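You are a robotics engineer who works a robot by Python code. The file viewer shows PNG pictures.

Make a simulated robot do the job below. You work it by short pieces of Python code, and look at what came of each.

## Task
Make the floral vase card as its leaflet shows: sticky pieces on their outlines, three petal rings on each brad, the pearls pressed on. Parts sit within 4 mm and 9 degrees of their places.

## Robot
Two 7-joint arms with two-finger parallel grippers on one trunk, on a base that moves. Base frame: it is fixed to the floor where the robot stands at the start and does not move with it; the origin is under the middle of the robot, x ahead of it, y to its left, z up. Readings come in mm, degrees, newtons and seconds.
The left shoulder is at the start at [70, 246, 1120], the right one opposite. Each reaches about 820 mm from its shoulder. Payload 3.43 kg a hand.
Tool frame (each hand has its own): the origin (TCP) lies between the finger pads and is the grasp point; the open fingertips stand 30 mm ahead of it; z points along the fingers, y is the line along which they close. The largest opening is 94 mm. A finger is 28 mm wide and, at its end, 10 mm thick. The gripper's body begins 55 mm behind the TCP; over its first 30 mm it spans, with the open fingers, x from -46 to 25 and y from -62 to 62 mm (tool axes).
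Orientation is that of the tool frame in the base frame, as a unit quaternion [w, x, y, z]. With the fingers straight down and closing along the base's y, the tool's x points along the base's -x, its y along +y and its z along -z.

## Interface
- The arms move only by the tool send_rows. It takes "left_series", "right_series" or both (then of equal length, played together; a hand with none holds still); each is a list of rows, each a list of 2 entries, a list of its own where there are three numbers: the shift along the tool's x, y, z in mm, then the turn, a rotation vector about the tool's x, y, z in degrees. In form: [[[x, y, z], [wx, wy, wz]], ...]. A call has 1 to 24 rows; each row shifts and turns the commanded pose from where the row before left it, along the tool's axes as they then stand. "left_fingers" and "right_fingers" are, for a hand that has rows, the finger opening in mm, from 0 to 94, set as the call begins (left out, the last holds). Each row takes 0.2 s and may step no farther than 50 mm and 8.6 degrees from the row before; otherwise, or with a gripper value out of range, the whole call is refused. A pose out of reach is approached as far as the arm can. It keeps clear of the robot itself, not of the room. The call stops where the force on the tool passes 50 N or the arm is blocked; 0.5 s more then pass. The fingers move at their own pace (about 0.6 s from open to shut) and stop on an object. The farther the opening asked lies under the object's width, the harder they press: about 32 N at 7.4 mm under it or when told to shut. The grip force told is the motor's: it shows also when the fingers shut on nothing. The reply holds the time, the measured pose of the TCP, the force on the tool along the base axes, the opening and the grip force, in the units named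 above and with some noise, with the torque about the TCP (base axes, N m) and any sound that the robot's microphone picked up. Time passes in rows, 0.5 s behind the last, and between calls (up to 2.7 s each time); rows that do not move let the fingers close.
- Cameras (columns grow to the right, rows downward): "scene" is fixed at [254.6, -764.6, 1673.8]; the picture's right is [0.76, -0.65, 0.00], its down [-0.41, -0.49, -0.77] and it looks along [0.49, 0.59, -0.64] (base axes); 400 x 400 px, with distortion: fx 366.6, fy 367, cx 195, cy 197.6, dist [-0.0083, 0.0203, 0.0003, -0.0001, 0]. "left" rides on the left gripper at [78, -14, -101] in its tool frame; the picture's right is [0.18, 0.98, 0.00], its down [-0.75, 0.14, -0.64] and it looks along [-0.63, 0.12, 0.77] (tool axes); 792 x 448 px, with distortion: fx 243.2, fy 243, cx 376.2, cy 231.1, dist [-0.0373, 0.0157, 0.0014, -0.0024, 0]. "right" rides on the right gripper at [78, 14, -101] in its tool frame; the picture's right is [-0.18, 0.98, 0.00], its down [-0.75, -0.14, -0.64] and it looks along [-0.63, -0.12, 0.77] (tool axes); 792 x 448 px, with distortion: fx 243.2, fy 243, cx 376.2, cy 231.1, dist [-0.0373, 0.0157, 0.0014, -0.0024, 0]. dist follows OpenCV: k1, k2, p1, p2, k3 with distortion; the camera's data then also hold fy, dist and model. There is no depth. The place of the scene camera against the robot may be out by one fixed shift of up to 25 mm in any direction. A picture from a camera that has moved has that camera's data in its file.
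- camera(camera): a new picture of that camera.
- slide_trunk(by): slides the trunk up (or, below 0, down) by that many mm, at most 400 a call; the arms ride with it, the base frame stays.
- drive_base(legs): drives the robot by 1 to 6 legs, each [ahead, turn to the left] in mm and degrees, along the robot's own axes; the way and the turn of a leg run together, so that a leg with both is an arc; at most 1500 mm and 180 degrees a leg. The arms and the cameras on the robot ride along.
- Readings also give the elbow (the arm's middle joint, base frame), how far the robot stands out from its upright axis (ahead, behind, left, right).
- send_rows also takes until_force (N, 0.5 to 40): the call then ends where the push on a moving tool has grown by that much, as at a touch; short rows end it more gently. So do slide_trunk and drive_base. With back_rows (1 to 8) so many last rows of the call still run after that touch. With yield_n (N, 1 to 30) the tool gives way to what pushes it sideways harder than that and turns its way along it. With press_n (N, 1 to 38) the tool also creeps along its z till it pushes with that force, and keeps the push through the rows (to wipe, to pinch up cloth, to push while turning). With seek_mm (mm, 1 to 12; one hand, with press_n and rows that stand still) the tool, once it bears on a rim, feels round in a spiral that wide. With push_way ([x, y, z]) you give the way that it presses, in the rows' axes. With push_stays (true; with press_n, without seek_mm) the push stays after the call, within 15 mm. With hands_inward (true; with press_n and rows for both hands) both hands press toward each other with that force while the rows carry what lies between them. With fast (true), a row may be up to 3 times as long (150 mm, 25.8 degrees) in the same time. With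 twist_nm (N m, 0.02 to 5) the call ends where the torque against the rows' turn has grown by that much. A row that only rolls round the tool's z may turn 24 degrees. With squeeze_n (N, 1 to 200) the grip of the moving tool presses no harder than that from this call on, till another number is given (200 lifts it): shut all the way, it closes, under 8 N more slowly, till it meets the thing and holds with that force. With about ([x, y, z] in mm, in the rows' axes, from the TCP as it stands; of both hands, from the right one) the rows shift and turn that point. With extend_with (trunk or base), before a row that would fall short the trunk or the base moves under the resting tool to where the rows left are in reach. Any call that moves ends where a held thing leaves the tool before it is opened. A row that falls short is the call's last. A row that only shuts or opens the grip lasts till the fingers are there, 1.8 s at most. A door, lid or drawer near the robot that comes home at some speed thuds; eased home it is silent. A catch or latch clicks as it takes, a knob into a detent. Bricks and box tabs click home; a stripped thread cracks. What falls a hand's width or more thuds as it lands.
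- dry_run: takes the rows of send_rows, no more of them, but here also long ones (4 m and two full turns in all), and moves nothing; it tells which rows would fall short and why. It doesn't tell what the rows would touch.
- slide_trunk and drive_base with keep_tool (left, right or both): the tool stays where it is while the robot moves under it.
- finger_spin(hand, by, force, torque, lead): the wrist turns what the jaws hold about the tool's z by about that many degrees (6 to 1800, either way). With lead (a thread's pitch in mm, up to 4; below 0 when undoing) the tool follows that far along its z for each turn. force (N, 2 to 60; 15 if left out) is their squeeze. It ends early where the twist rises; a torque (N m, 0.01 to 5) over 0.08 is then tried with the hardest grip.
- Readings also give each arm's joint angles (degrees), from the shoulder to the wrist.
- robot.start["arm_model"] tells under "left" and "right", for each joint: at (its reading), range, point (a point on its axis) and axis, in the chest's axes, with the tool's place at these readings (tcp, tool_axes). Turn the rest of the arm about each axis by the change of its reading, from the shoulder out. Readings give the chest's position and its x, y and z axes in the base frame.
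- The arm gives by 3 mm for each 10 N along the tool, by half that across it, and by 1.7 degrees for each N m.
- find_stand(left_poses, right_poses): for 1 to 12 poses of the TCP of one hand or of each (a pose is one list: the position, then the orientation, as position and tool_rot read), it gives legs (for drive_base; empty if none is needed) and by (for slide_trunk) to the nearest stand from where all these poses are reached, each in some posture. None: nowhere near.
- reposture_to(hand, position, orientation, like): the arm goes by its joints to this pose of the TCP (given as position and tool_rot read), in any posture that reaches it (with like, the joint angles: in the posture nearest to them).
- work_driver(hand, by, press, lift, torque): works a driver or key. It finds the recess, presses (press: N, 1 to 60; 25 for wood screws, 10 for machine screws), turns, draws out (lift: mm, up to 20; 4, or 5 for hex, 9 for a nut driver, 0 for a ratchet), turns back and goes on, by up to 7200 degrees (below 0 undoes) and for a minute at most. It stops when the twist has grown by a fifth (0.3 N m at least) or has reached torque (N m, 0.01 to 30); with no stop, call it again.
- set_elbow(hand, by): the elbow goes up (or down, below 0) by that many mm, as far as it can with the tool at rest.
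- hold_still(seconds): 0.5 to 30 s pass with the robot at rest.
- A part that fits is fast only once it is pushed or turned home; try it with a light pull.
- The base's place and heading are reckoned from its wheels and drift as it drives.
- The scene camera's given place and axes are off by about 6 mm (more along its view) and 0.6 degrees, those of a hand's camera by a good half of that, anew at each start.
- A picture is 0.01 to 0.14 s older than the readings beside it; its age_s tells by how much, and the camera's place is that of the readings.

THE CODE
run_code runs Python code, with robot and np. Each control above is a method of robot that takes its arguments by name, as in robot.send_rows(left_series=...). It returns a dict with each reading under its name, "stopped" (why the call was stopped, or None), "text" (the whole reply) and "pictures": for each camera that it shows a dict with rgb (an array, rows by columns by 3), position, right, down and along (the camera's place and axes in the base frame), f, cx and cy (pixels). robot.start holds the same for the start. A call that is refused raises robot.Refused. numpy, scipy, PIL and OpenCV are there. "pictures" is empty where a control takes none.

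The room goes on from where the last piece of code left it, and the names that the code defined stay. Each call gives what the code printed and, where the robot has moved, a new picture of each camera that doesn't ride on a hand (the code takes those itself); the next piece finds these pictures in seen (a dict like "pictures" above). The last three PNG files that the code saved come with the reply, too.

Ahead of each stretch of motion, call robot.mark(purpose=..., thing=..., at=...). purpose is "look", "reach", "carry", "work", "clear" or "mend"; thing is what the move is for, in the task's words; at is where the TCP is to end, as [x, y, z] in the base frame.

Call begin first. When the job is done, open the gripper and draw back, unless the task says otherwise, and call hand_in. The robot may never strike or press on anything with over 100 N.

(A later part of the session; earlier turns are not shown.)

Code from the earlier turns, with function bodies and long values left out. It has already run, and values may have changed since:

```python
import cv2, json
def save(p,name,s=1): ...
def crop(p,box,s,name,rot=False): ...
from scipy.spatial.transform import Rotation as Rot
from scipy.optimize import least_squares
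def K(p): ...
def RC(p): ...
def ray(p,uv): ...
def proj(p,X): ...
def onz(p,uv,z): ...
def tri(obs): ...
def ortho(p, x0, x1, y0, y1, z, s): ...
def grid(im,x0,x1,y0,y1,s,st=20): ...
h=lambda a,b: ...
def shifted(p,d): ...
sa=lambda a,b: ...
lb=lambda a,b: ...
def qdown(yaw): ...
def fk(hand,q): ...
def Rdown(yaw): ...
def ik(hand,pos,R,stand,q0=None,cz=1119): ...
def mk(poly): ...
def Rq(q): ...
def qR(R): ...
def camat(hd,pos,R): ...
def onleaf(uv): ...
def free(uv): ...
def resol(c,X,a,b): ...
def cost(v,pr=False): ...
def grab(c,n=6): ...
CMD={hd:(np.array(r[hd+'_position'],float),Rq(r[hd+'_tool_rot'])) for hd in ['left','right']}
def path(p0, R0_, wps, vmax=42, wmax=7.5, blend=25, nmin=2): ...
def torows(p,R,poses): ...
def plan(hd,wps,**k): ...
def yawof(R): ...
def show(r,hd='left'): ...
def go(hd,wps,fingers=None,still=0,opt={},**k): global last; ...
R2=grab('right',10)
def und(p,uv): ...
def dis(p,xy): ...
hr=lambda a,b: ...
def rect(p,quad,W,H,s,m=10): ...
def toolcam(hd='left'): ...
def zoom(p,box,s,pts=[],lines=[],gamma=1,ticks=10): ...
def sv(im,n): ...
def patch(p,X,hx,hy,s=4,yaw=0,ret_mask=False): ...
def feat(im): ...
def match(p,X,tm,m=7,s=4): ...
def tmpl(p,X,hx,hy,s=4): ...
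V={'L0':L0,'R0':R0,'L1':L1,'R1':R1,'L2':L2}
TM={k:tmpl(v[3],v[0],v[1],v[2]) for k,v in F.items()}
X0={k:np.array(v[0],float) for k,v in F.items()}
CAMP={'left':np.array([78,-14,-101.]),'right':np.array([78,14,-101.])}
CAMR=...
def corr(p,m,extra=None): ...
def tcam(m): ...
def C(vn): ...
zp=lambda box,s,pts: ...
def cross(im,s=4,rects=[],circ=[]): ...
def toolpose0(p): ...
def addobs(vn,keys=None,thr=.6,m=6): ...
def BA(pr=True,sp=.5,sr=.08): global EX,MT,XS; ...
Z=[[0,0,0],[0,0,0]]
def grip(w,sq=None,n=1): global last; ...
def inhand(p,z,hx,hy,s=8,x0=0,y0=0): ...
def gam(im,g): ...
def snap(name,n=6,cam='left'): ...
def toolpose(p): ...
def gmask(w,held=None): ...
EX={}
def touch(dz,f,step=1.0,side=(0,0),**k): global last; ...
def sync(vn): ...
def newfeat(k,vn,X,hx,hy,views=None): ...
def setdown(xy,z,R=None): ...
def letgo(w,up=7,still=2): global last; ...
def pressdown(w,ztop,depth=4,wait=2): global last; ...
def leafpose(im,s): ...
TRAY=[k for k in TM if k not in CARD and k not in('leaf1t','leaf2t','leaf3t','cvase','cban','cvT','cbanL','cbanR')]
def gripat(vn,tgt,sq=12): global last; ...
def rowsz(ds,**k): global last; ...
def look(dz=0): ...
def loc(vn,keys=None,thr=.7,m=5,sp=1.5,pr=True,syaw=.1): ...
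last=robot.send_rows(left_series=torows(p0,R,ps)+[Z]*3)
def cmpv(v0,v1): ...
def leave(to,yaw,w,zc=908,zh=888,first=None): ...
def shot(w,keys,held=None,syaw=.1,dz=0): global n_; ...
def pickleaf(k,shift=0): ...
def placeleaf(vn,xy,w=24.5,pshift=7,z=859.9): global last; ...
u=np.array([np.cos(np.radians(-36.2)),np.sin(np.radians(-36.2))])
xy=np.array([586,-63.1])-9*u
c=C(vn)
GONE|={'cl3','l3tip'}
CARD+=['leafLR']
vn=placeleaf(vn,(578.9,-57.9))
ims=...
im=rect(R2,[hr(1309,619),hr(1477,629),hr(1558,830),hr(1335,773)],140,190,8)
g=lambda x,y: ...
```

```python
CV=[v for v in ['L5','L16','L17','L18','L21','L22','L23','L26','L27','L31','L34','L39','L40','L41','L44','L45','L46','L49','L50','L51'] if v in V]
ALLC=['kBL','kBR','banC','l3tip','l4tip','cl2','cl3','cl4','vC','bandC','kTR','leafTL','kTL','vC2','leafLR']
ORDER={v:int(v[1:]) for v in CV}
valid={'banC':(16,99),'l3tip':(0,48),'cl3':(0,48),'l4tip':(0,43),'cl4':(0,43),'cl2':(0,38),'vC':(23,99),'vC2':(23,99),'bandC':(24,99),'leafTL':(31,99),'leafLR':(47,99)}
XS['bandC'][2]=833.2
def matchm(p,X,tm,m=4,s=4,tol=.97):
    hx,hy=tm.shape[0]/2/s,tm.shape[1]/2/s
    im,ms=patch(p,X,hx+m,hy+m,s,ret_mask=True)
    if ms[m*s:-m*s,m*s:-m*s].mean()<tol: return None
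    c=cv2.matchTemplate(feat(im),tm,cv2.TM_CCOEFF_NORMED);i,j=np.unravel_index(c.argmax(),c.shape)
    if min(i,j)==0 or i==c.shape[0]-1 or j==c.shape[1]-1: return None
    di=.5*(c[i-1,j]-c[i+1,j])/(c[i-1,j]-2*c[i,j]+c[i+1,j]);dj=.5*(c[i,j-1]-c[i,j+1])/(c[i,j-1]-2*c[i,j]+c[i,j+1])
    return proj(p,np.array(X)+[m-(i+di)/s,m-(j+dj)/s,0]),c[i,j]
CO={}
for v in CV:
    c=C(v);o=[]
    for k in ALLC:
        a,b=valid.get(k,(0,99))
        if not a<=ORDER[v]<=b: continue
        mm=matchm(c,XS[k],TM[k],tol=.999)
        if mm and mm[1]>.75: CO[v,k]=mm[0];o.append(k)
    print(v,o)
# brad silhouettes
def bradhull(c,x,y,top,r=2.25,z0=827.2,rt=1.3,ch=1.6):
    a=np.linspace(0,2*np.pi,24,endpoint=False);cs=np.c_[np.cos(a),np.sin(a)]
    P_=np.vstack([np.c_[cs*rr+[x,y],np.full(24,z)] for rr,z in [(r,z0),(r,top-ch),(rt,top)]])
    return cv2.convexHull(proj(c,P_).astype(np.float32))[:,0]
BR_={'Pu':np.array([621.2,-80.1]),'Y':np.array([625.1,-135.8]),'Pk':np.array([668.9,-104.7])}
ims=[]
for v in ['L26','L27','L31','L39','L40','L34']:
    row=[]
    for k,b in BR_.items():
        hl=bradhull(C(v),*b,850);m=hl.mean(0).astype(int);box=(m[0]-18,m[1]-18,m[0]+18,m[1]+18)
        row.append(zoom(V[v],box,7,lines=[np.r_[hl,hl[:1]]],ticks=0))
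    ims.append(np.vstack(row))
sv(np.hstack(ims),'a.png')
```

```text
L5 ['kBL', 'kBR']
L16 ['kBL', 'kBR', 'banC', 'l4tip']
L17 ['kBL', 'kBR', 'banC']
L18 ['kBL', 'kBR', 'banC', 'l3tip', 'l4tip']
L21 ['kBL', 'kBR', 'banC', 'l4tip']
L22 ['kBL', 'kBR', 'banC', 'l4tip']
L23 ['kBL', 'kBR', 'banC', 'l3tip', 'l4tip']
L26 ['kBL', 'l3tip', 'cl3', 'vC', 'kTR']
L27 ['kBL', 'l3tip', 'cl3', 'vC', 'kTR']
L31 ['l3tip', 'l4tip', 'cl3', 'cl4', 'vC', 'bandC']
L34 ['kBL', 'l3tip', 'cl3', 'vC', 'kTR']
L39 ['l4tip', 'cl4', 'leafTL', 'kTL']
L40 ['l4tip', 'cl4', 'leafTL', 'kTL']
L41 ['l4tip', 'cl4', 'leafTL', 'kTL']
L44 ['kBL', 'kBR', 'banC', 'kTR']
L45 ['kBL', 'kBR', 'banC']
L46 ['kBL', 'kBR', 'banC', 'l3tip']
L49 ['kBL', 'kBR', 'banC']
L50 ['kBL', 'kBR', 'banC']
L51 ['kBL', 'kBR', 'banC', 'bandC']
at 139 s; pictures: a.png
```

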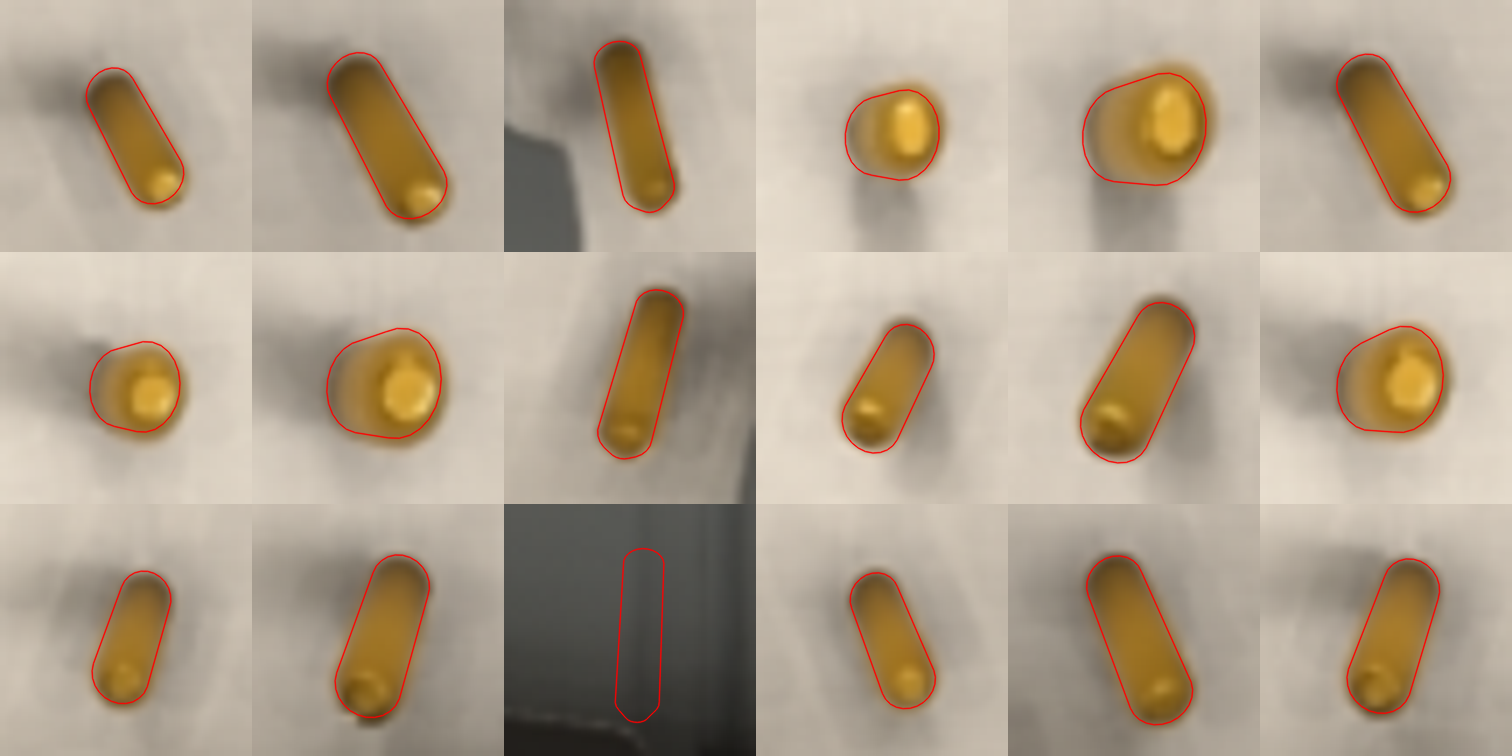

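```python
from scipy.ndimage import gaussian_filter
def bradobs(c,b,z0=827.2):
    hl=bradhull(c,*b,850.1,r=2.35,z0=z0);m=hl.mean(0).astype(int);R_=26
    if m[0]<R_ or m[1]<R_-8: return None
    x0,y0=m[0]-R_,max(0,m[1]-R_);sub=c['rgb'][y0:m[1]+R_,x0:m[0]+R_].astype(np.float32);ms=c['mask'][y0:m[1]+R_,x0:m[0]+R_]
    g=(sub[...,0]-sub[...,2])/(sub[...,0]+sub[...,2]+1);S=6
    g=cv2.resize(g,None,fx=S,fy=S,interpolation=cv2.INTER_CUBIC);g=np.clip((g-.16)/.22,0,1)
    M=np.zeros(g.shape,np.uint8);cv2.fillConvexPoly(M,np.round(((hl-[x0,y0]+.5)*S-.5)*8).astype(np.int32),255,cv2.LINE_AA,3);M=M/255.
    if (cv2.resize(ms,None,fx=S,fy=S,interpolation=0)[M>0]==0).any(): return None
    near=cv2.dilate((M>0).astype(np.uint8),np.ones((31,31),np.uint8))>0;g=g*near
    d=np.array([(g.sum(0)@np.arange(g.shape[1]))/g.sum()-(M.sum(0)@np.arange(g.shape[1]))/M.sum(),(g.sum(1)@np.arange(g.shape[0]))/g.sum()-(M.sum(1)@np.arange(g.shape[0]))/M.sum()])/S
    return proj(c,np.r_[b,838.6])+d,d,g.sum()/M.sum()
for v in ['L26','L27','L31','L34','L39','L40','L41']:
    for k,b in BR_.items():
        o=bradobs(C(v),b)
        if o and .8<o[2]<1.2: CO[v,'b'+k]=o[0]
        print(v,k,None if o is None else (o[1].round(2),round(o[2],2)),end=' | ')
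    print()
for k,b in BR_.items(): XS['b'+k]=np.r_[b,838.6]
def cardBA():
    vs=sorted({q[0] for q in CO});ks=sorted({q[1] for q in CO});XP=np.array([XS[k] for k in ks])
    idx={v:[i for i,k in enumerate(ks) if (v,k) in CO] for v in vs};UV={v:np.array([CO[v,ks[i]] for i in idx[v]]) for v in vs};TP={v:toolpose(V[v]) for v in vs}
    m=MT['left'];Rm=CAMR['left']@Rot.from_rotvec(np.radians(m[3:])).as_matrix().T
    sig=np.array([[.05,.05,.02] if k=='kBL' else [.05,.5,.02] if k=='kBR' else [1.,1.,.03] if abs(XS[k][2]-827.2)<.15 else [1,1,.3] for k in ks])
    def f(x,det=False):
        e=x[:6*len(vs)].reshape(-1,6);X=x[6*len(vs):].reshape(-1,3);Re=Rot.from_rotvec(np.radians(e[:,3:])).as_matrix();o=[]
        for j,v in enumerate(vs):
            q=((X[idx[v]]-TP[v][0]-e[j,:3])@(Re[j]@TP[v][1])-CAMP['left']-m[:3])@Rm.T;d=dis(V[v],q[:,:2]/q[:,2:])-UV[v];o.append(d.ravel()/.2)
            if det and np.abs(d).max()>.35: print(v,{ks[i]:dd.round(1).tolist() for i,dd in zip(idx[v],d) if np.abs(dd).max()>.35})
        return np.concatenate(o+[(e/[1.2,1.2,1.2,.15,.15,.5]).ravel(),((X-XP)/sig).ravel()])
    r=least_squares(f,np.r_[np.array([EX[v] for v in vs]).ravel(),XP.ravel()],loss='soft_l1',f_scale=1.5,max_nfev=20);f(r.x,True)
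    EX.update(zip(vs,r.x[:6*len(vs)].reshape(-1,6)));X=r.x[6*len(vs):].reshape(-1,3)
    print('; '.join('%s %s'%(k,(x-XS[k]).round(2)) for k,x in zip(ks,X)));XS.update(zip(ks,X))
    for k in BR_: BR_[k]=XS['b'+k][:2].copy()
    print(BR_,[np.linalg.norm(BR_[a]-BR_[b]).round(2) for a,b in [('Pu','Y'),('Pu','Pk'),('Y','Pk')]])
cardBA()
def ringfit(im,s,r0,n,arcs=None):
    # fits the scalloped outline: returns centre (up, left in mm), outer radius, petal phase (deg from up, towards left)
    a=im.astype(np.float32);H,W=a.shape[:2];g=cv2.GaussianBlur(a,(0,0),1.0)
    th=np.radians(np.arange(0,360,2.));cen=np.zeros(2)
    if arcs is not None: th=np.array([t for t in th if any(abs((np.degrees(t)-m+180)%360-180)<=w for m,w in arcs)])
    for it in range(2):
        rr=np.arange(r0-5.5,r0+3.5,.05);X=cen[0]+np.cos(th)[:,None]*rr;Y=cen[1]+np.sin(th)[:,None]*rr
        pr=cv2.remap(g,(W/2-.5-Y*s).astype(np.float32),(H/2-.5-X*s).astype(np.float32),cv2.INTER_LINEAR)
        v=pr.max(2)-pr.min(2)+.7*pr.max(2);d=-np.gradient(gaussian_filter(v,(0,4)),axis=1);j=d.argmax(1)
        P_=np.c_[X[np.arange(len(th)),j],Y[np.arange(len(th)),j]]
        def f(x):
            q=P_-x[:2];t=np.arctan2(q[:,1],q[:,0]);t=(t-x[3]+np.pi/n)%(2*np.pi/n)-np.pi/n;r_=np.hypot(*q.T)
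            return np.hypot(r_*np.cos(t)-(x[2]-x[4]),r_*np.sin(t))-x[4]
        best=min((least_squares(f,[*cen,r0,ph,4.8],loss='cauchy',f_scale=.15,bounds=([-9,-9,r0-3,-9,3],[9,9,r0+3,9,8])) for ph in np.arange(3)*2*np.pi/n/3),key=lambda r:r.cost);cen=best.x[:2]
    ph=(np.degrees(best.x[3])+180/n)%(360/n)-180/n
    return cen,best.x[2],ph,float(np.median(np.abs(best.fun))),best.x[4]
RG={'L':(25,12),'M':(19,10),'S':(13.5,8)}
RP={}
for k,v in [('yelL','L47'),('yelL','L1'),('purM','L42'),('pinkS','L24'),('purS','L1'),('yelM','L1'),('pinkL','R1'),('pinkM','L0'),('yelS','L0'),('purL','L0')]:
    c=C(v);X=XS.get(k,X0[k]).copy();X[2]=839.3;Xv=X+([-3,.0,0] if v=='L0' else 0)
    o=ringfit(patch(c,Xv,36,36,8),8,*RG[k[-1]]);print(k,v,(X[:2]+o[0]).round(1),np.round(o[1:],2))
    if k not in RP: RP[k]=(np.r_[X[:2]+o[0],839.3],o[2])
```

```text
L26 Pu (array([0.42, 1.02]), np.float64(0.87)) | L26 Y (array([0.9 , 0.87]), np.float64(0.84)) | L26 Pk (array([0.08, 0.84]), np.float64(0.87)) | 
L27 Pu (array([0.33, 0.91]), np.float64(0.9)) | L27 Y (array([1.01, 0.75]), np.float64(0.84)) | L27 Pk (array([-0.02,  0.8 ]), np.float64(0.91)) | 
L31 Pu None | L31 Y (array([ 0.35, -0.02]), np.float64(0.94)) | L31 Pk None | 
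L34 Pu (array([0.28, 0.85]), np.float64(0.9)) | L34 Y (array([1.05, 0.2 ]), np.float64(0.85)) | L34 Pk (array([-0.22,  0.52]), np.float64(0.9)) | 
L39 Pu (array([ 1.11, -0.67]), np.float64(0.82)) | L39 Y (array([-0.16, -0.28]), np.float64(0.84)) | L39 Pk (array([0.16, 0.33]), np.float64(0.9)) | 
L40 Pu (array([ 1.42, -0.91]), np.float64(0.86)) | L40 Y (array([-0.1 , -0.41]), np.float64(0.88)) | L40 Pk (array([0.16, 0.22]), np.float64(0.93)) | 
L41 Pu (array([ 1.63, -0.65]), np.float64(0.86)) | L41 Y (array([ 0.04, -0.34]), np.float64(0.88)) | L41 Pk (array([0.26, 0.29]), np.float64(0.95)) | 
L26 {'kTR': [0.0, 0.5]}
L31 {'bandC': [-0.0, -0.6]}
L34 {'vC': [-1.1, 0.7]}
L51 {'bandC': [0.4, 1.2]}
bPk [-0.2  0.2  0. ]; bPu [-0.3   0.62 -0.15]; bY [-0.58  0.33  0.35]; banC [ 0.07  0.08 -0.33]; bandC [-0.53 -0.05 -0.08]; cl3 [-0.13  0.02 -0.  ]; cl4 [-0.26  0.09  0.  ]; kBL [-0. -0.  0.]; kBR [0.   0.17 0.  ]; kTL [-0.57  0.21 -0.  ]; kTR [-0.47 -0.11 -0.  ]; l3tip [-0.05 -0.02 -0.01]; l4tip [-0.14  0.14  0.01]; leafTL [-0.56  0.19 -0.03]; vC [-0.2   0.03 -0.06]
{'Pu': array([620.89586944, -79.48134771]), 'Y': array([ 624.52074449, -135.4665089 ]), 'Pk': array([ 668.69651161, -104.49642702])} [np.float64(56.1), np.float64(53.95), np.float64(53.95)]
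yelL L47 [633.4 265.8] [25.01  7.92  0.06  5.17]
yelL L1 [633.4 265.6] [24.92  7.89  0.16  5.47]
purM L42 [638.1 198. ] [ 19.21 -16.34   0.07   5.06]
pinkS L24 [642.8 130.2] [13.67 -7.08  0.06  4.5 ]
purS L1 [569.8 261.5] [13.34  9.44  0.11  4.55]
yelM L1 [579.  125.8] [18.97  0.97  0.13  5.06]
pinkL R1 [574.5 193.7] [25.18  4.12  0.24  5.58]
pinkM L0 [506.4 257.1] [19.11  2.99  0.17  5.4 ]
yelS L0 [510.9 189.3] [ 13.47 -17.88   0.22   4.93]
purL L0 [515.5 121.4] [24.86 -9.37  0.18  5.65]
at 139 s; pictures: none, as the robot has not moved
```

```python
ims=[]
for v in ['L27','L31','L39','L40','L34','L41']:
    row=[]
    for k,b in BR_.items():
        hl=bradhull(C(v),*b,850.1,r=2.35);m=hl.mean(0).astype(int);box=(m[0]-18,m[1]-18,m[0]+18,m[1]+18)
        row.append(zoom(V[v],box,7,lines=[np.r_[hl,hl[:1]]],ticks=0))
    ims.append(np.vstack(row))
sv(np.hstack(ims),'a.png')
```

```text
at 139 s; pictures: a.png
```

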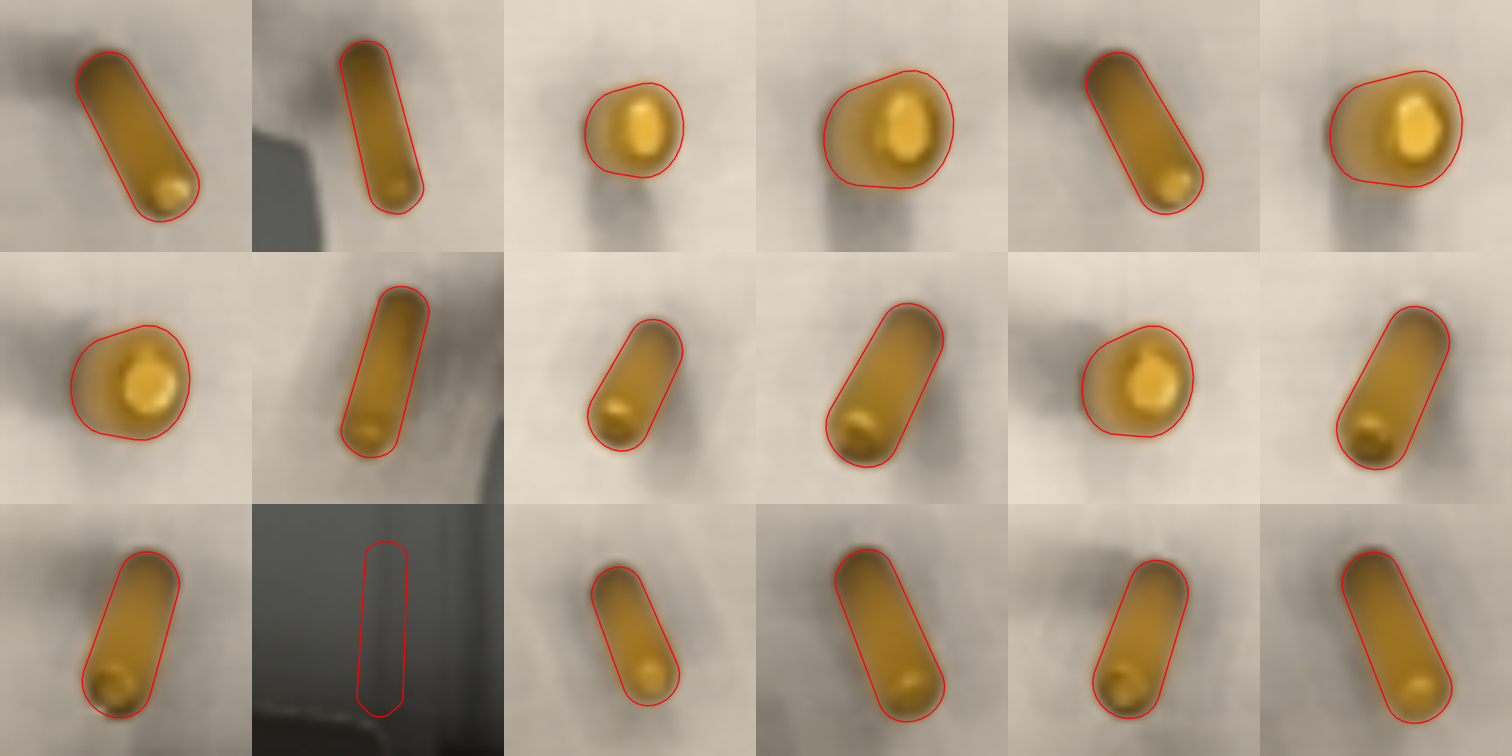

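```python
def leave(to,yaw,w,zc=908,zh=888,z1=894):
    p0=CMD['left'][0];to=np.array(to[:2],float);d=to-p0[:2];L=np.linalg.norm(d);u=d/L
    y0=yawof(CMD['left'][1])
    w1=np.r_[p0[:2],z1];w2=np.r_[p0[:2]+u*min(35,L*.3),zc];w3=np.r_[to-u*min(22,L*.2),max(zc-3,zh+6)];w4=np.r_[to,zh]
    return go('left',[(w1,None),(w2,Rdown(y0+(yaw-y0)*.2)),(w3,Rdown(y0+(yaw-y0)*.92)),(w4,Rdown(yaw))],fingers=w,blend=24,opt=({} if w is None else dict(squeeze_n=200)))
def notchyaw(k,ph,near=0):
    n=RG[k[-1]][1];per=360/n;y=ph+180/n-90;return (y-near+per/2)%per-per/2+near
TRAY=[k for k in TRAY if not k.startswith('leaf')]
if 'pinkL' not in XS: XS['pinkL']=X0['pinkL']
NAME={'yel':'yellow','pur':'purple','pink':'pink'};SZ={'L':'large','M':'middle','S':'small'}
def rname(k): return 'the %s %s petal ring'%(SZ[k[-1]],NAME[k[:-1]])
def ringhover(k,near=0):
    X,ph=RP[k];yaw=notchyaw(k,ph,near);r0,n=RG[k[-1]]
    robot.mark(purpose='reach',thing=rname(k),at=[float(X[0]),float(X[1]),868.6])
    leave(X,yaw,2*r0+8,zh=890)
    vn=shot(2*r0+8,TRAY);c=C(vn)
    im=patch(c,X,36,36,8,yaw);o=ringfit(im,8,r0,n,arcs=[(180,125),(0,35)]);print('ring',o)
    a=np.radians(yaw);cen=X+np.r_[np.array([[np.cos(a),-np.sin(a)],[np.sin(a),np.cos(a)]])@o[0],0];RP[k]=(cen,o[2]+yaw);print(RP[k],'yaw',yaw,notchyaw(k,o[2]+yaw,yaw))
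    sv(cross(patch(c,cen,36,36,8,yaw),8,circ=[r0,3]),'a.png')
    return vn
vn=ringhover('yelL');save(V[vn],'b.png',2)
q=grab('right');sv(zoom(q,(480,10,720,130),5,ticks=0,gamma=.9)[::-1,::-1],'c.png')
```

```text
t 141.8 stop None pos [633.5, 266.3, 889.8] cmd [633.4 265.8 890. ] yaw -7.0 zax [ 0.     0.002 -1.   ] F [0.0, -0.5, -0.7] w 58.2 gf 0.1 q [136.9, 59.7, 27.1, 109.6, -53.2, -76.5, 56.4]
   ["left joints allow a turn about the tool's z of: [240.0, -200.0]"]
L52 true [632.93 265.33 889.58] true-cmd [-0.47 -0.46 -0.42] sd [0.16 0.15 0.27] yaw -7.05 {'yelL': [0.0, -0.2], 'pinkS': [0.1, 0.1], 'purS': [-0.0, 0.2], 'yelM': [-0.1, -0.1], 'yelLt': [0.0, 0.1]}
ring (array([ 0.13464902, -0.12464428]), np.float64(24.909549650044085), np.float64(-14.99427942600726), 0.09077219504080425, np.float64(5.373275596553574))
(array([633.51467154, 265.64566166, 839.3       ]), np.float64(-22.074289475357894)) yaw -7.0800100493506335 -7.074289475357887
at 142 s; pictures: scene, a.png, b.png, c.png
```

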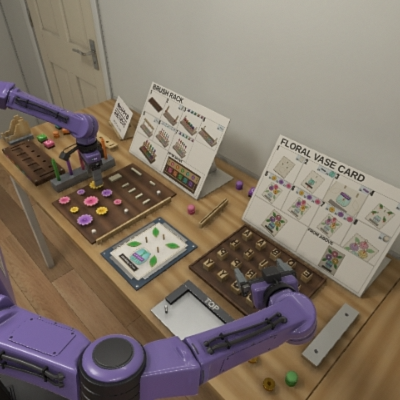

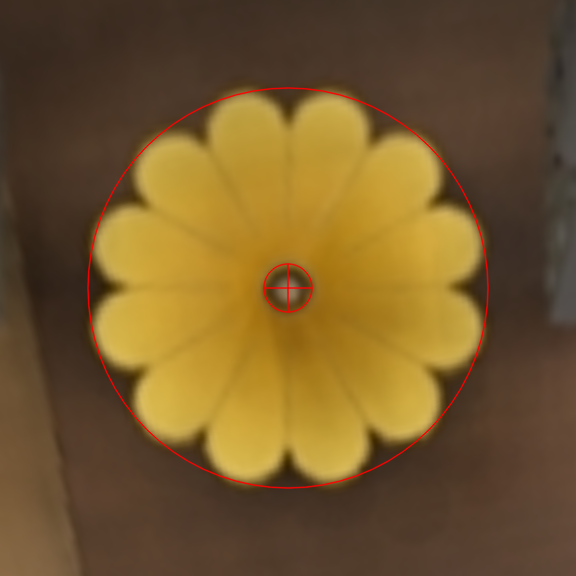

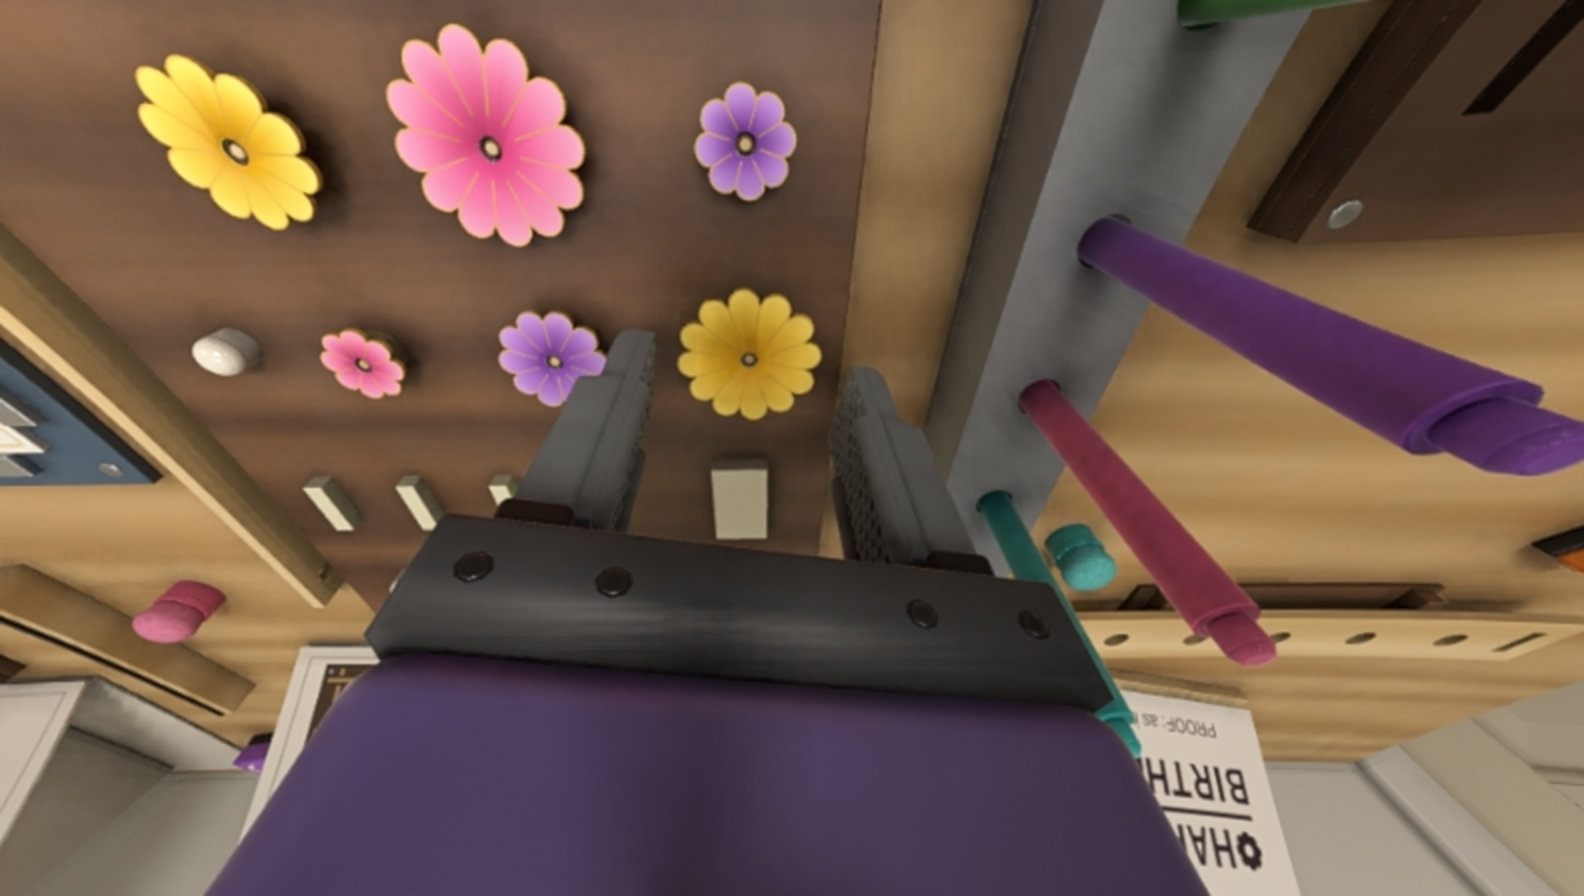

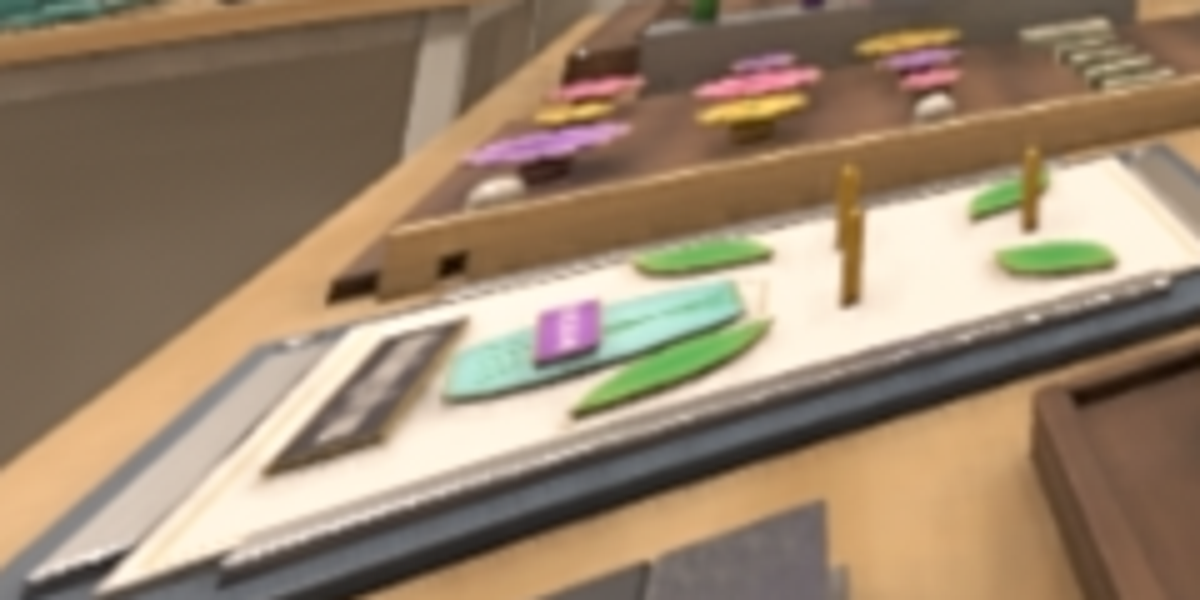

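```python
vs=['L31','L34','L39','L41','L44','L45','L46','L49','L50','L51']
ims=[]
for v in vs:
    im=cross(patch(C(v),(576.8,-110.7,830.3),50,40,4,3.8),4,[(27.2,25)]);cv2.putText(im,v,(5,20),0,.7,(255,0,0),2);ims.append(im)
sv(np.vstack([np.hstack(ims[:5]),np.hstack(ims[5:])]),'a.png')
cq=corr(dict(q,rd=V['R2']['rd'],cmd=V['R2']['cmd']),MT['right'],EX['R2'])
b=(500,720,-200,-20);sv(grid(ortho(cq,*b,830,4),*b,4),'b.png')
crop(grab('scene',8),(100,215,200,292),10,'c.png')
```

```text
at 142 s; pictures: a.png, b.png, c.png
```

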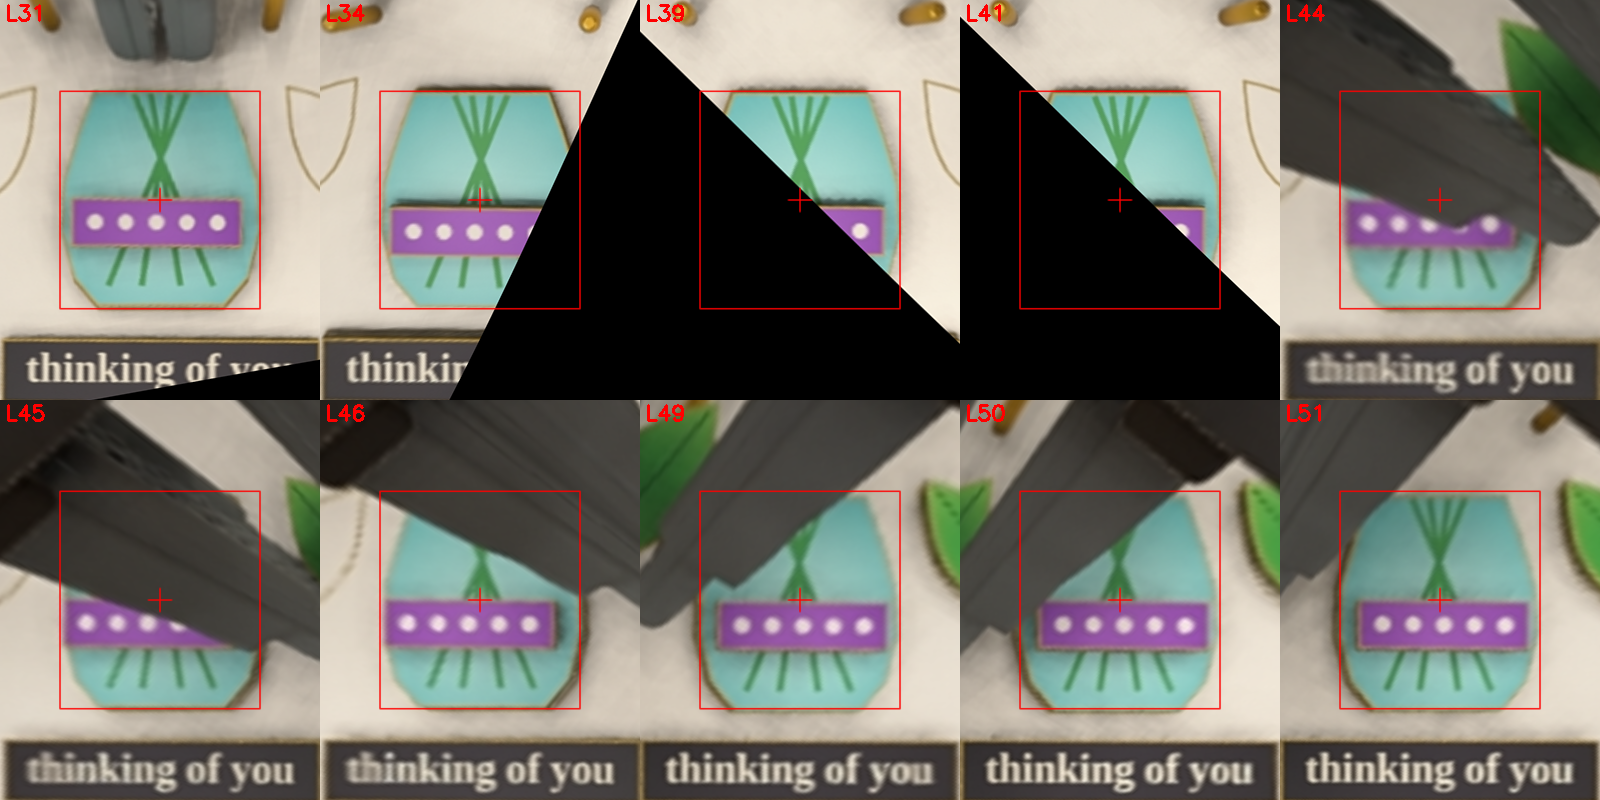

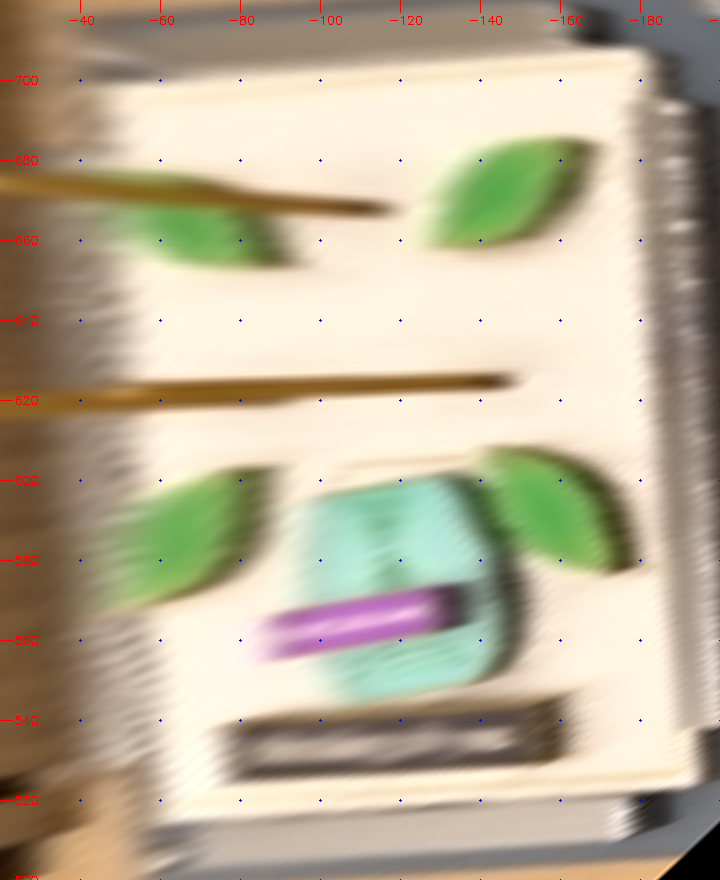

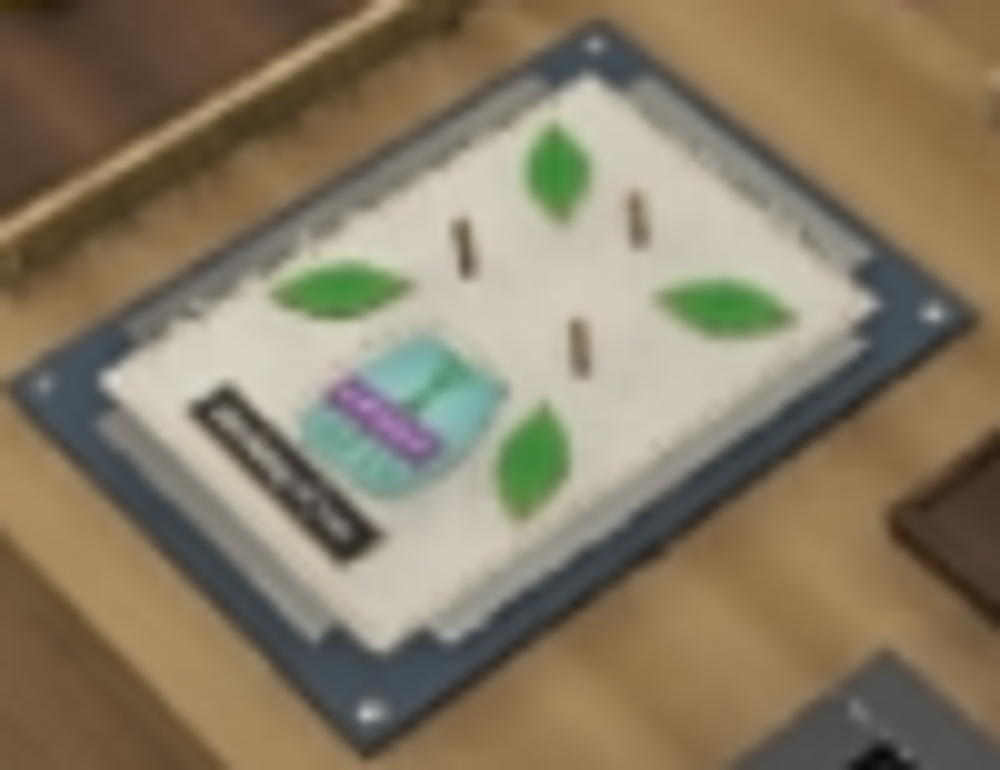

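```python
robot.mark(purpose='mend',thing='the vase, shoved off its outline',at=[562,-118,886])
sync(vn)
go('left',[([625,235,906],None),([570,-85,905],Rdown(6.5)),([562,-117,888],Rdown(8))],blend=40)
vn=shot(58,['kBL','kBR','banC','kTL','kTR','leafTL'],syaw=.5);c=C(vn);save(V[vn],'a.png',2)
b=(505,645,-195,-35);sv(grid(ortho(c,*b,830.2,7),*b,7,10),'b.png')
```

```text
t 144.9 stop None pos [559.8, -115.8, 888.5] cmd [ 562. -117.  888.] yaw 7.9 zax [ 0.004  0.002 -1.   ] F [-0.2, 0.3, 0.1] w 58.2 gf 0.1 q [122.1, -2.3, 50.4, 91.6, -33.9, -64.7, 102.9]
   ["left joints allow a turn about the tool's z of: [310.0, -90.0]"]
L53 true [ 561.93 -116.21  888.55] true-cmd [-0.07  0.79  0.55] sd [0.18 0.18 0.39] yaw 7.81 {'kBL': [-0.0, 0.0], 'kBR': [-0.0, 0.0], 'banC': [0.1, -0.0]}
at 145 s; pictures: scene, a.png, b.png
```

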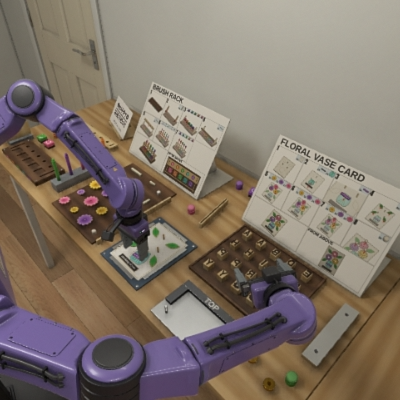

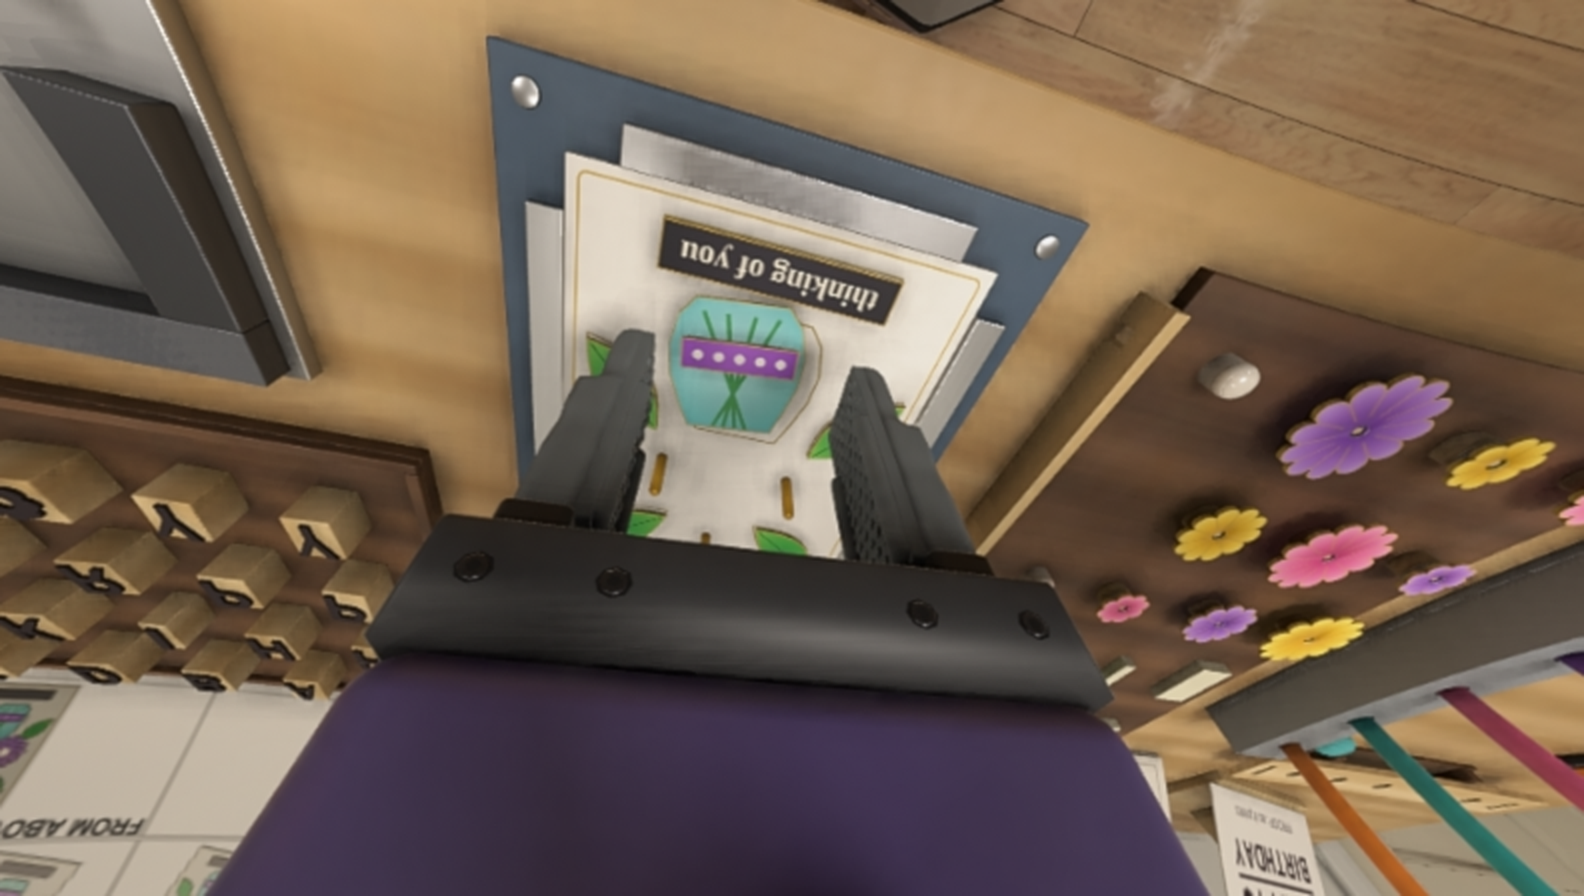

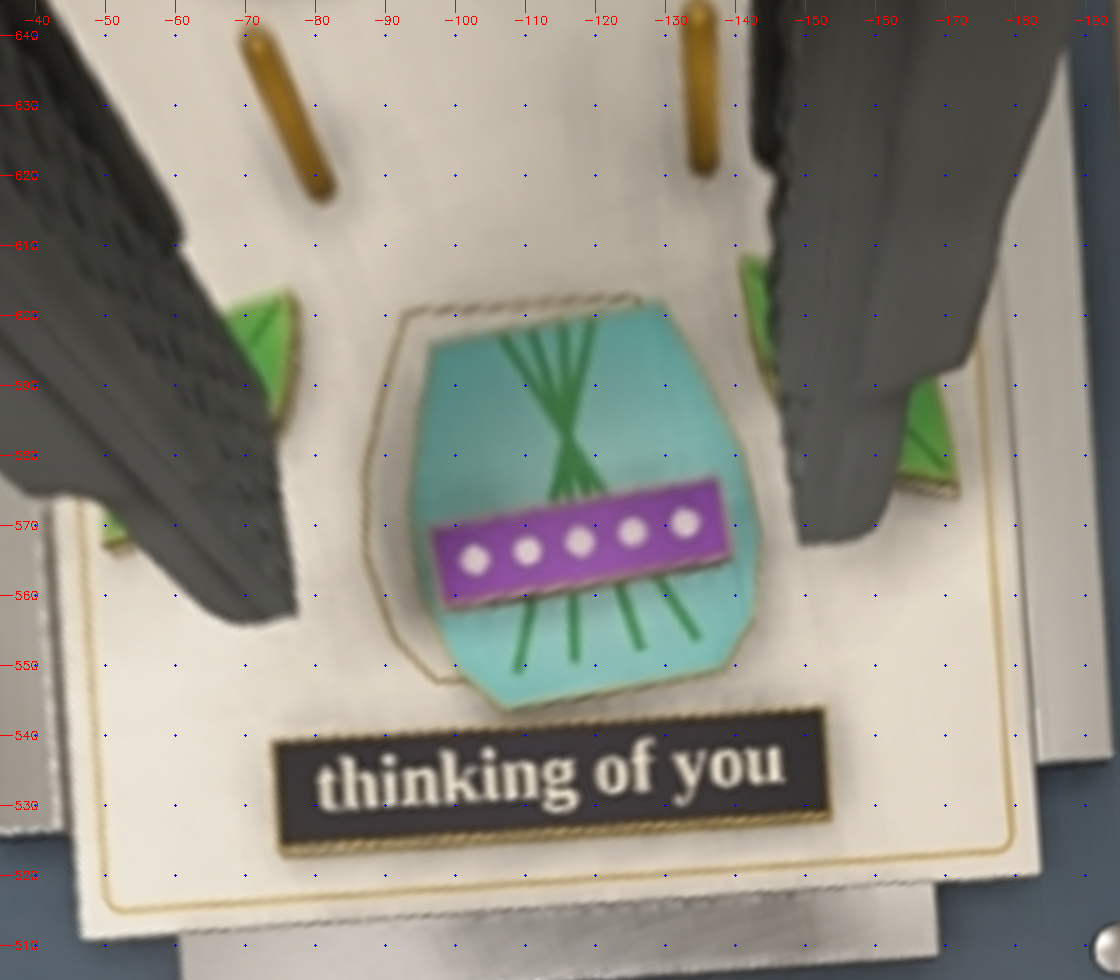

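```python
from scipy.spatial import ConvexHull
def place2(P_,c,a):
    a=np.radians(a);return np.array(P_)@np.array([[np.cos(a),np.sin(a)],[-np.sin(a),np.cos(a)]])+c
tt=np.linspace(-23,23,31);wv=np.sqrt(30.44**2-tt**2)-19.94;LEAF=np.r_[np.c_[tt,wv],np.c_[tt,-wv][::-1]]
VASE=np.array([(27.2,17),(4.5,24.3),(-8,25),(-19,22),(-27.2,16),(-27.2,-16),(-19,-22),(-8,-25),(4.5,-24.3),(27.2,-17)])
OBST={'LL':place2(LEAF,(586,-63.1),-36.2),'LR':place2(LEAF,(592.4,-156.6),43.8),'ban':place2([(8,40),(-8,40),(-8,-40),(8,-40)],(534.4,-113.5),3.8)}
def sep(A,B):
    best=-1e9
    for P_,Q_ in((A,B),(B,A)):
        for e in ConvexHull(P_).equations: best=max(best,(Q_@e[:2]+e[2]).min())
    return best
def fingers(c,a,w): return [place2([(14.3,s*w/2),(14.3,s*(w/2+10)),(-14.3,s*(w/2+10)),(-14.3,s*w/2)],c,a) for s in(1,-1)]
vc=np.array([572.75,-117.8]);VP=place2(VASE,vc,10.7)
for a in (10.7,8,6,4):
  for sh in (9,11,12,13,14,15):
    c0=place2([(-8,0)],vc,10.7)[0];c1=place2([(8-sh,0)],c0,a)[0];Fg=fingers(c1,a,54)
    c2=place2([(-sh,0)],(576.7,-110.6),3.8)[0];F2=fingers(c2,3.8-(10.7-a),53.5)
    print(a,sh,c1.round(1),{k:round(min(sep(f,o) for f in Fg),1) for k,o in OBST.items()},'vase',round(min(sep(f,VP) for f in Fg),1),'| goal',{k:round(min(sep(f,o) for f in F2),1) for k,o in OBST.items()})
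```

```text
10.7 9 [ 563.9 -119.5] {'LL': np.float64(12.4), 'LR': np.float64(-2.6), 'ban': np.float64(2.4)} vase 2.0 | goal {'LL': np.float64(1.8), 'LR': np.float64(2.0), 'ban': np.float64(11.1)}
10.7 11 [ 561.9 -119.8] {'LL': np.float64(13.9), 'LR': np.float64(-1.3), 'ban': np.float64(0.4)} vase 2.0 | goal {'LL': np.float64(3.1), 'LR': np.float64(3.3), 'ban': np.float64(9.1)}
10.7 12 [ 561. -120.] {'LL': np.float64(14.7), 'LR': np.float64(-0.6), 'ban': np.float64(-0.6)} vase 2.0 | goal {'LL': np.float64(3.7), 'LR': np.float64(4.0), 'ban': np.float64(8.1)}
10.7 13 [ 560.  -120.2] {'LL': np.float64(15.5), 'LR': np.float64(0.1), 'ban': np.float64(-1.6)} vase 2.0 | goal {'LL': np.float64(4.4), 'LR': np.float64(4.6), 'ban': np.float64(7.1)}
10.7 14 [ 559.  -120.4] {'LL': np.float64(16.3), 'LR': np.float64(0.8), 'ban': np.float64(-2.6)} vase 2.0 | goal {'LL': np.float64(5.1), 'LR': np.float64(5.3), 'ban': np.float64(6.1)}
10.7 15 [ 558.  -120.6] {'LL': np.float64(17.1), 'LR': np.float64(1.5), 'ban': np.float64(-3.6)} vase 2.0 | goal {'LL': np.float64(5.8), 'LR': np.float64(6.0), 'ban': np.float64(5.1)}
8 9 [ 563.9 -119.4] {'LL': np.float64(11.5), 'LR': np.float64(-1.9), 'ban': np.float64(4.1)} vase 2.0 | goal {'LL': np.float64(1.3), 'LR': np.float64(2.7), 'ban': np.float64(9.4)}
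8 11 [ 561.9 -119.7] {'LL': np.float64(12.9), 'LR': np.float64(-0.4), 'ban': np.float64(2.1)} vase 2.0 | goal {'LL': np.float64(2.5), 'LR': np.float64(4.0), 'ban': np.float64(7.4)}
8 12 [ 560.9 -119.8] {'LL': np.float64(13.7), 'LR': np.float64(0.3), 'ban': np.float64(1.1)} vase 2.0 | goal {'LL': np.float64(3.1), 'LR': np.float64(4.7), 'ban': np.float64(6.4)}
8 13 [ 559.9 -120. ] {'LL': np.float64(14.4), 'LR': np.float64(1.1), 'ban': np.float64(0.1)} vase 2.0 | goal {'LL': np.float64(3.8), 'LR': np.float64(5.4), 'ban': np.float64(5.4)}
8 14 [ 558.9 -120.1] {'LL': np.float64(15.2), 'LR': np.float64(1.9), 'ban': np.float64(-0.9)} vase 2.0 | goal {'LL': np.float64(4.4), 'LR': np.float64(6.2), 'ban': np.float64(4.4)}
8 15 [ 558.  -120.3] {'LL': np.float64(15.9), 'LR': np.float64(2.7), 'ban': np.float64(-1.9)} vase 2.0 | goal {'LL': np.float64(5.1), 'LR': np.float64(6.9), 'ban': np.float64(3.4)}
6 9 [ 563.9 -119.4] {'LL': np.float64(11.0), 'LR': np.float64(-1.2), 'ban': np.float64(5.3)} vase 1.8 | goal {'LL': np.float64(1.1), 'LR': np.float64(3.2), 'ban': np.float64(8.1)}
6 11 [ 561.9 -119.6] {'LL': np.float64(12.3), 'LR': np.float64(0.3), 'ban': np.float64(3.3)} vase 1.8 | goal {'LL': np.float64(2.2), 'LR': np.float64(4.6), 'ban': np.float64(6.1)}
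6 12 [ 560.9 -119.7] {'LL': np.float64(13.0), 'LR': np.float64(1.1), 'ban': np.float64(2.3)} vase 1.8 | goal {'LL': np.float64(2.8), 'LR': np.float64(5.4), 'ban': np.float64(5.1)}
6 13 [ 559.9 -119.8] {'LL': np.float64(13.7), 'LR': np.float64(1.9), 'ban': np.float64(1.3)} vase 1.8 | goal {'LL': np.float64(3.4), 'LR': np.float64(6.1), 'ban': np.float64(4.1)}
6 14 [ 558.9 -119.9] {'LL': np.float64(14.4), 'LR': np.float64(2.7), 'ban': np.float64(0.3)} vase 1.8 | goal {'LL': np.float64(4.1), 'LR': np.float64(6.9), 'ban': np.float64(3.1)}
6 15 [ 557.9 -120. ] {'LL': np.float64(15.1), 'LR': np.float64(3.6), 'ban': np.float64(-0.7)} vase 1.8 | goal {'LL': np.float64(4.7), 'LR': np.float64(7.6), 'ban': np.float64(2.1)}
4 9 [ 563.9 -119.4] {'LL': np.float64(10.5), 'LR': np.float64(-0.5), 'ban': np.float64(6.6)} vase 1.4 | goal {'LL': np.float64(1.0), 'LR': np.float64(3.9), 'ban': np.float64(6.9)}
4 11 [ 561.9 -119.5] {'LL': np.float64(11.8), 'LR': np.float64(1.1), 'ban': np.float64(4.6)} vase 1.4 | goal {'LL': np.float64(2.1), 'LR': np.float64(5.4), 'ban': np.float64(4.9)}
4 12 [ 560.9 -119.6] {'LL': np.float64(12.4), 'LR': np.float64(2.0), 'ban': np.float64(3.6)} vase 1.4 | goal {'LL': np.float64(2.6), 'LR': np.float64(6.1), 'ban': np.float64(3.9)}
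4 13 [ 559.9 -119.6] {'LL': np.float64(13.1), 'LR': np.float64(2.8), 'ban': np.float64(2.6)} vase 1.4 | goal {'LL': np.float64(3.2), 'LR': np.float64(6.9), 'ban': np.float64(2.9)}
4 14 [ 558.9 -119.7] {'LL': np.float64(13.7), 'LR': np.float64(3.7), 'ban': np.float64(1.6)} vase 1.5 | goal {'LL': np.float64(3.8), 'LR': np.float64(7.6), 'ban': np.float64(1.9)}
4 15 [ 557.9 -119.8] {'LL': np.float64(14.4), 'LR': np.float64(4.5), 'ban': np.float64(0.6)} vase 1.5 | goal {'LL': np.float64(4.4), 'LR': np.float64(8.4), 'ban': np.float64(0.9)}
at 145 s; pictures: none, as the robot has not moved
```

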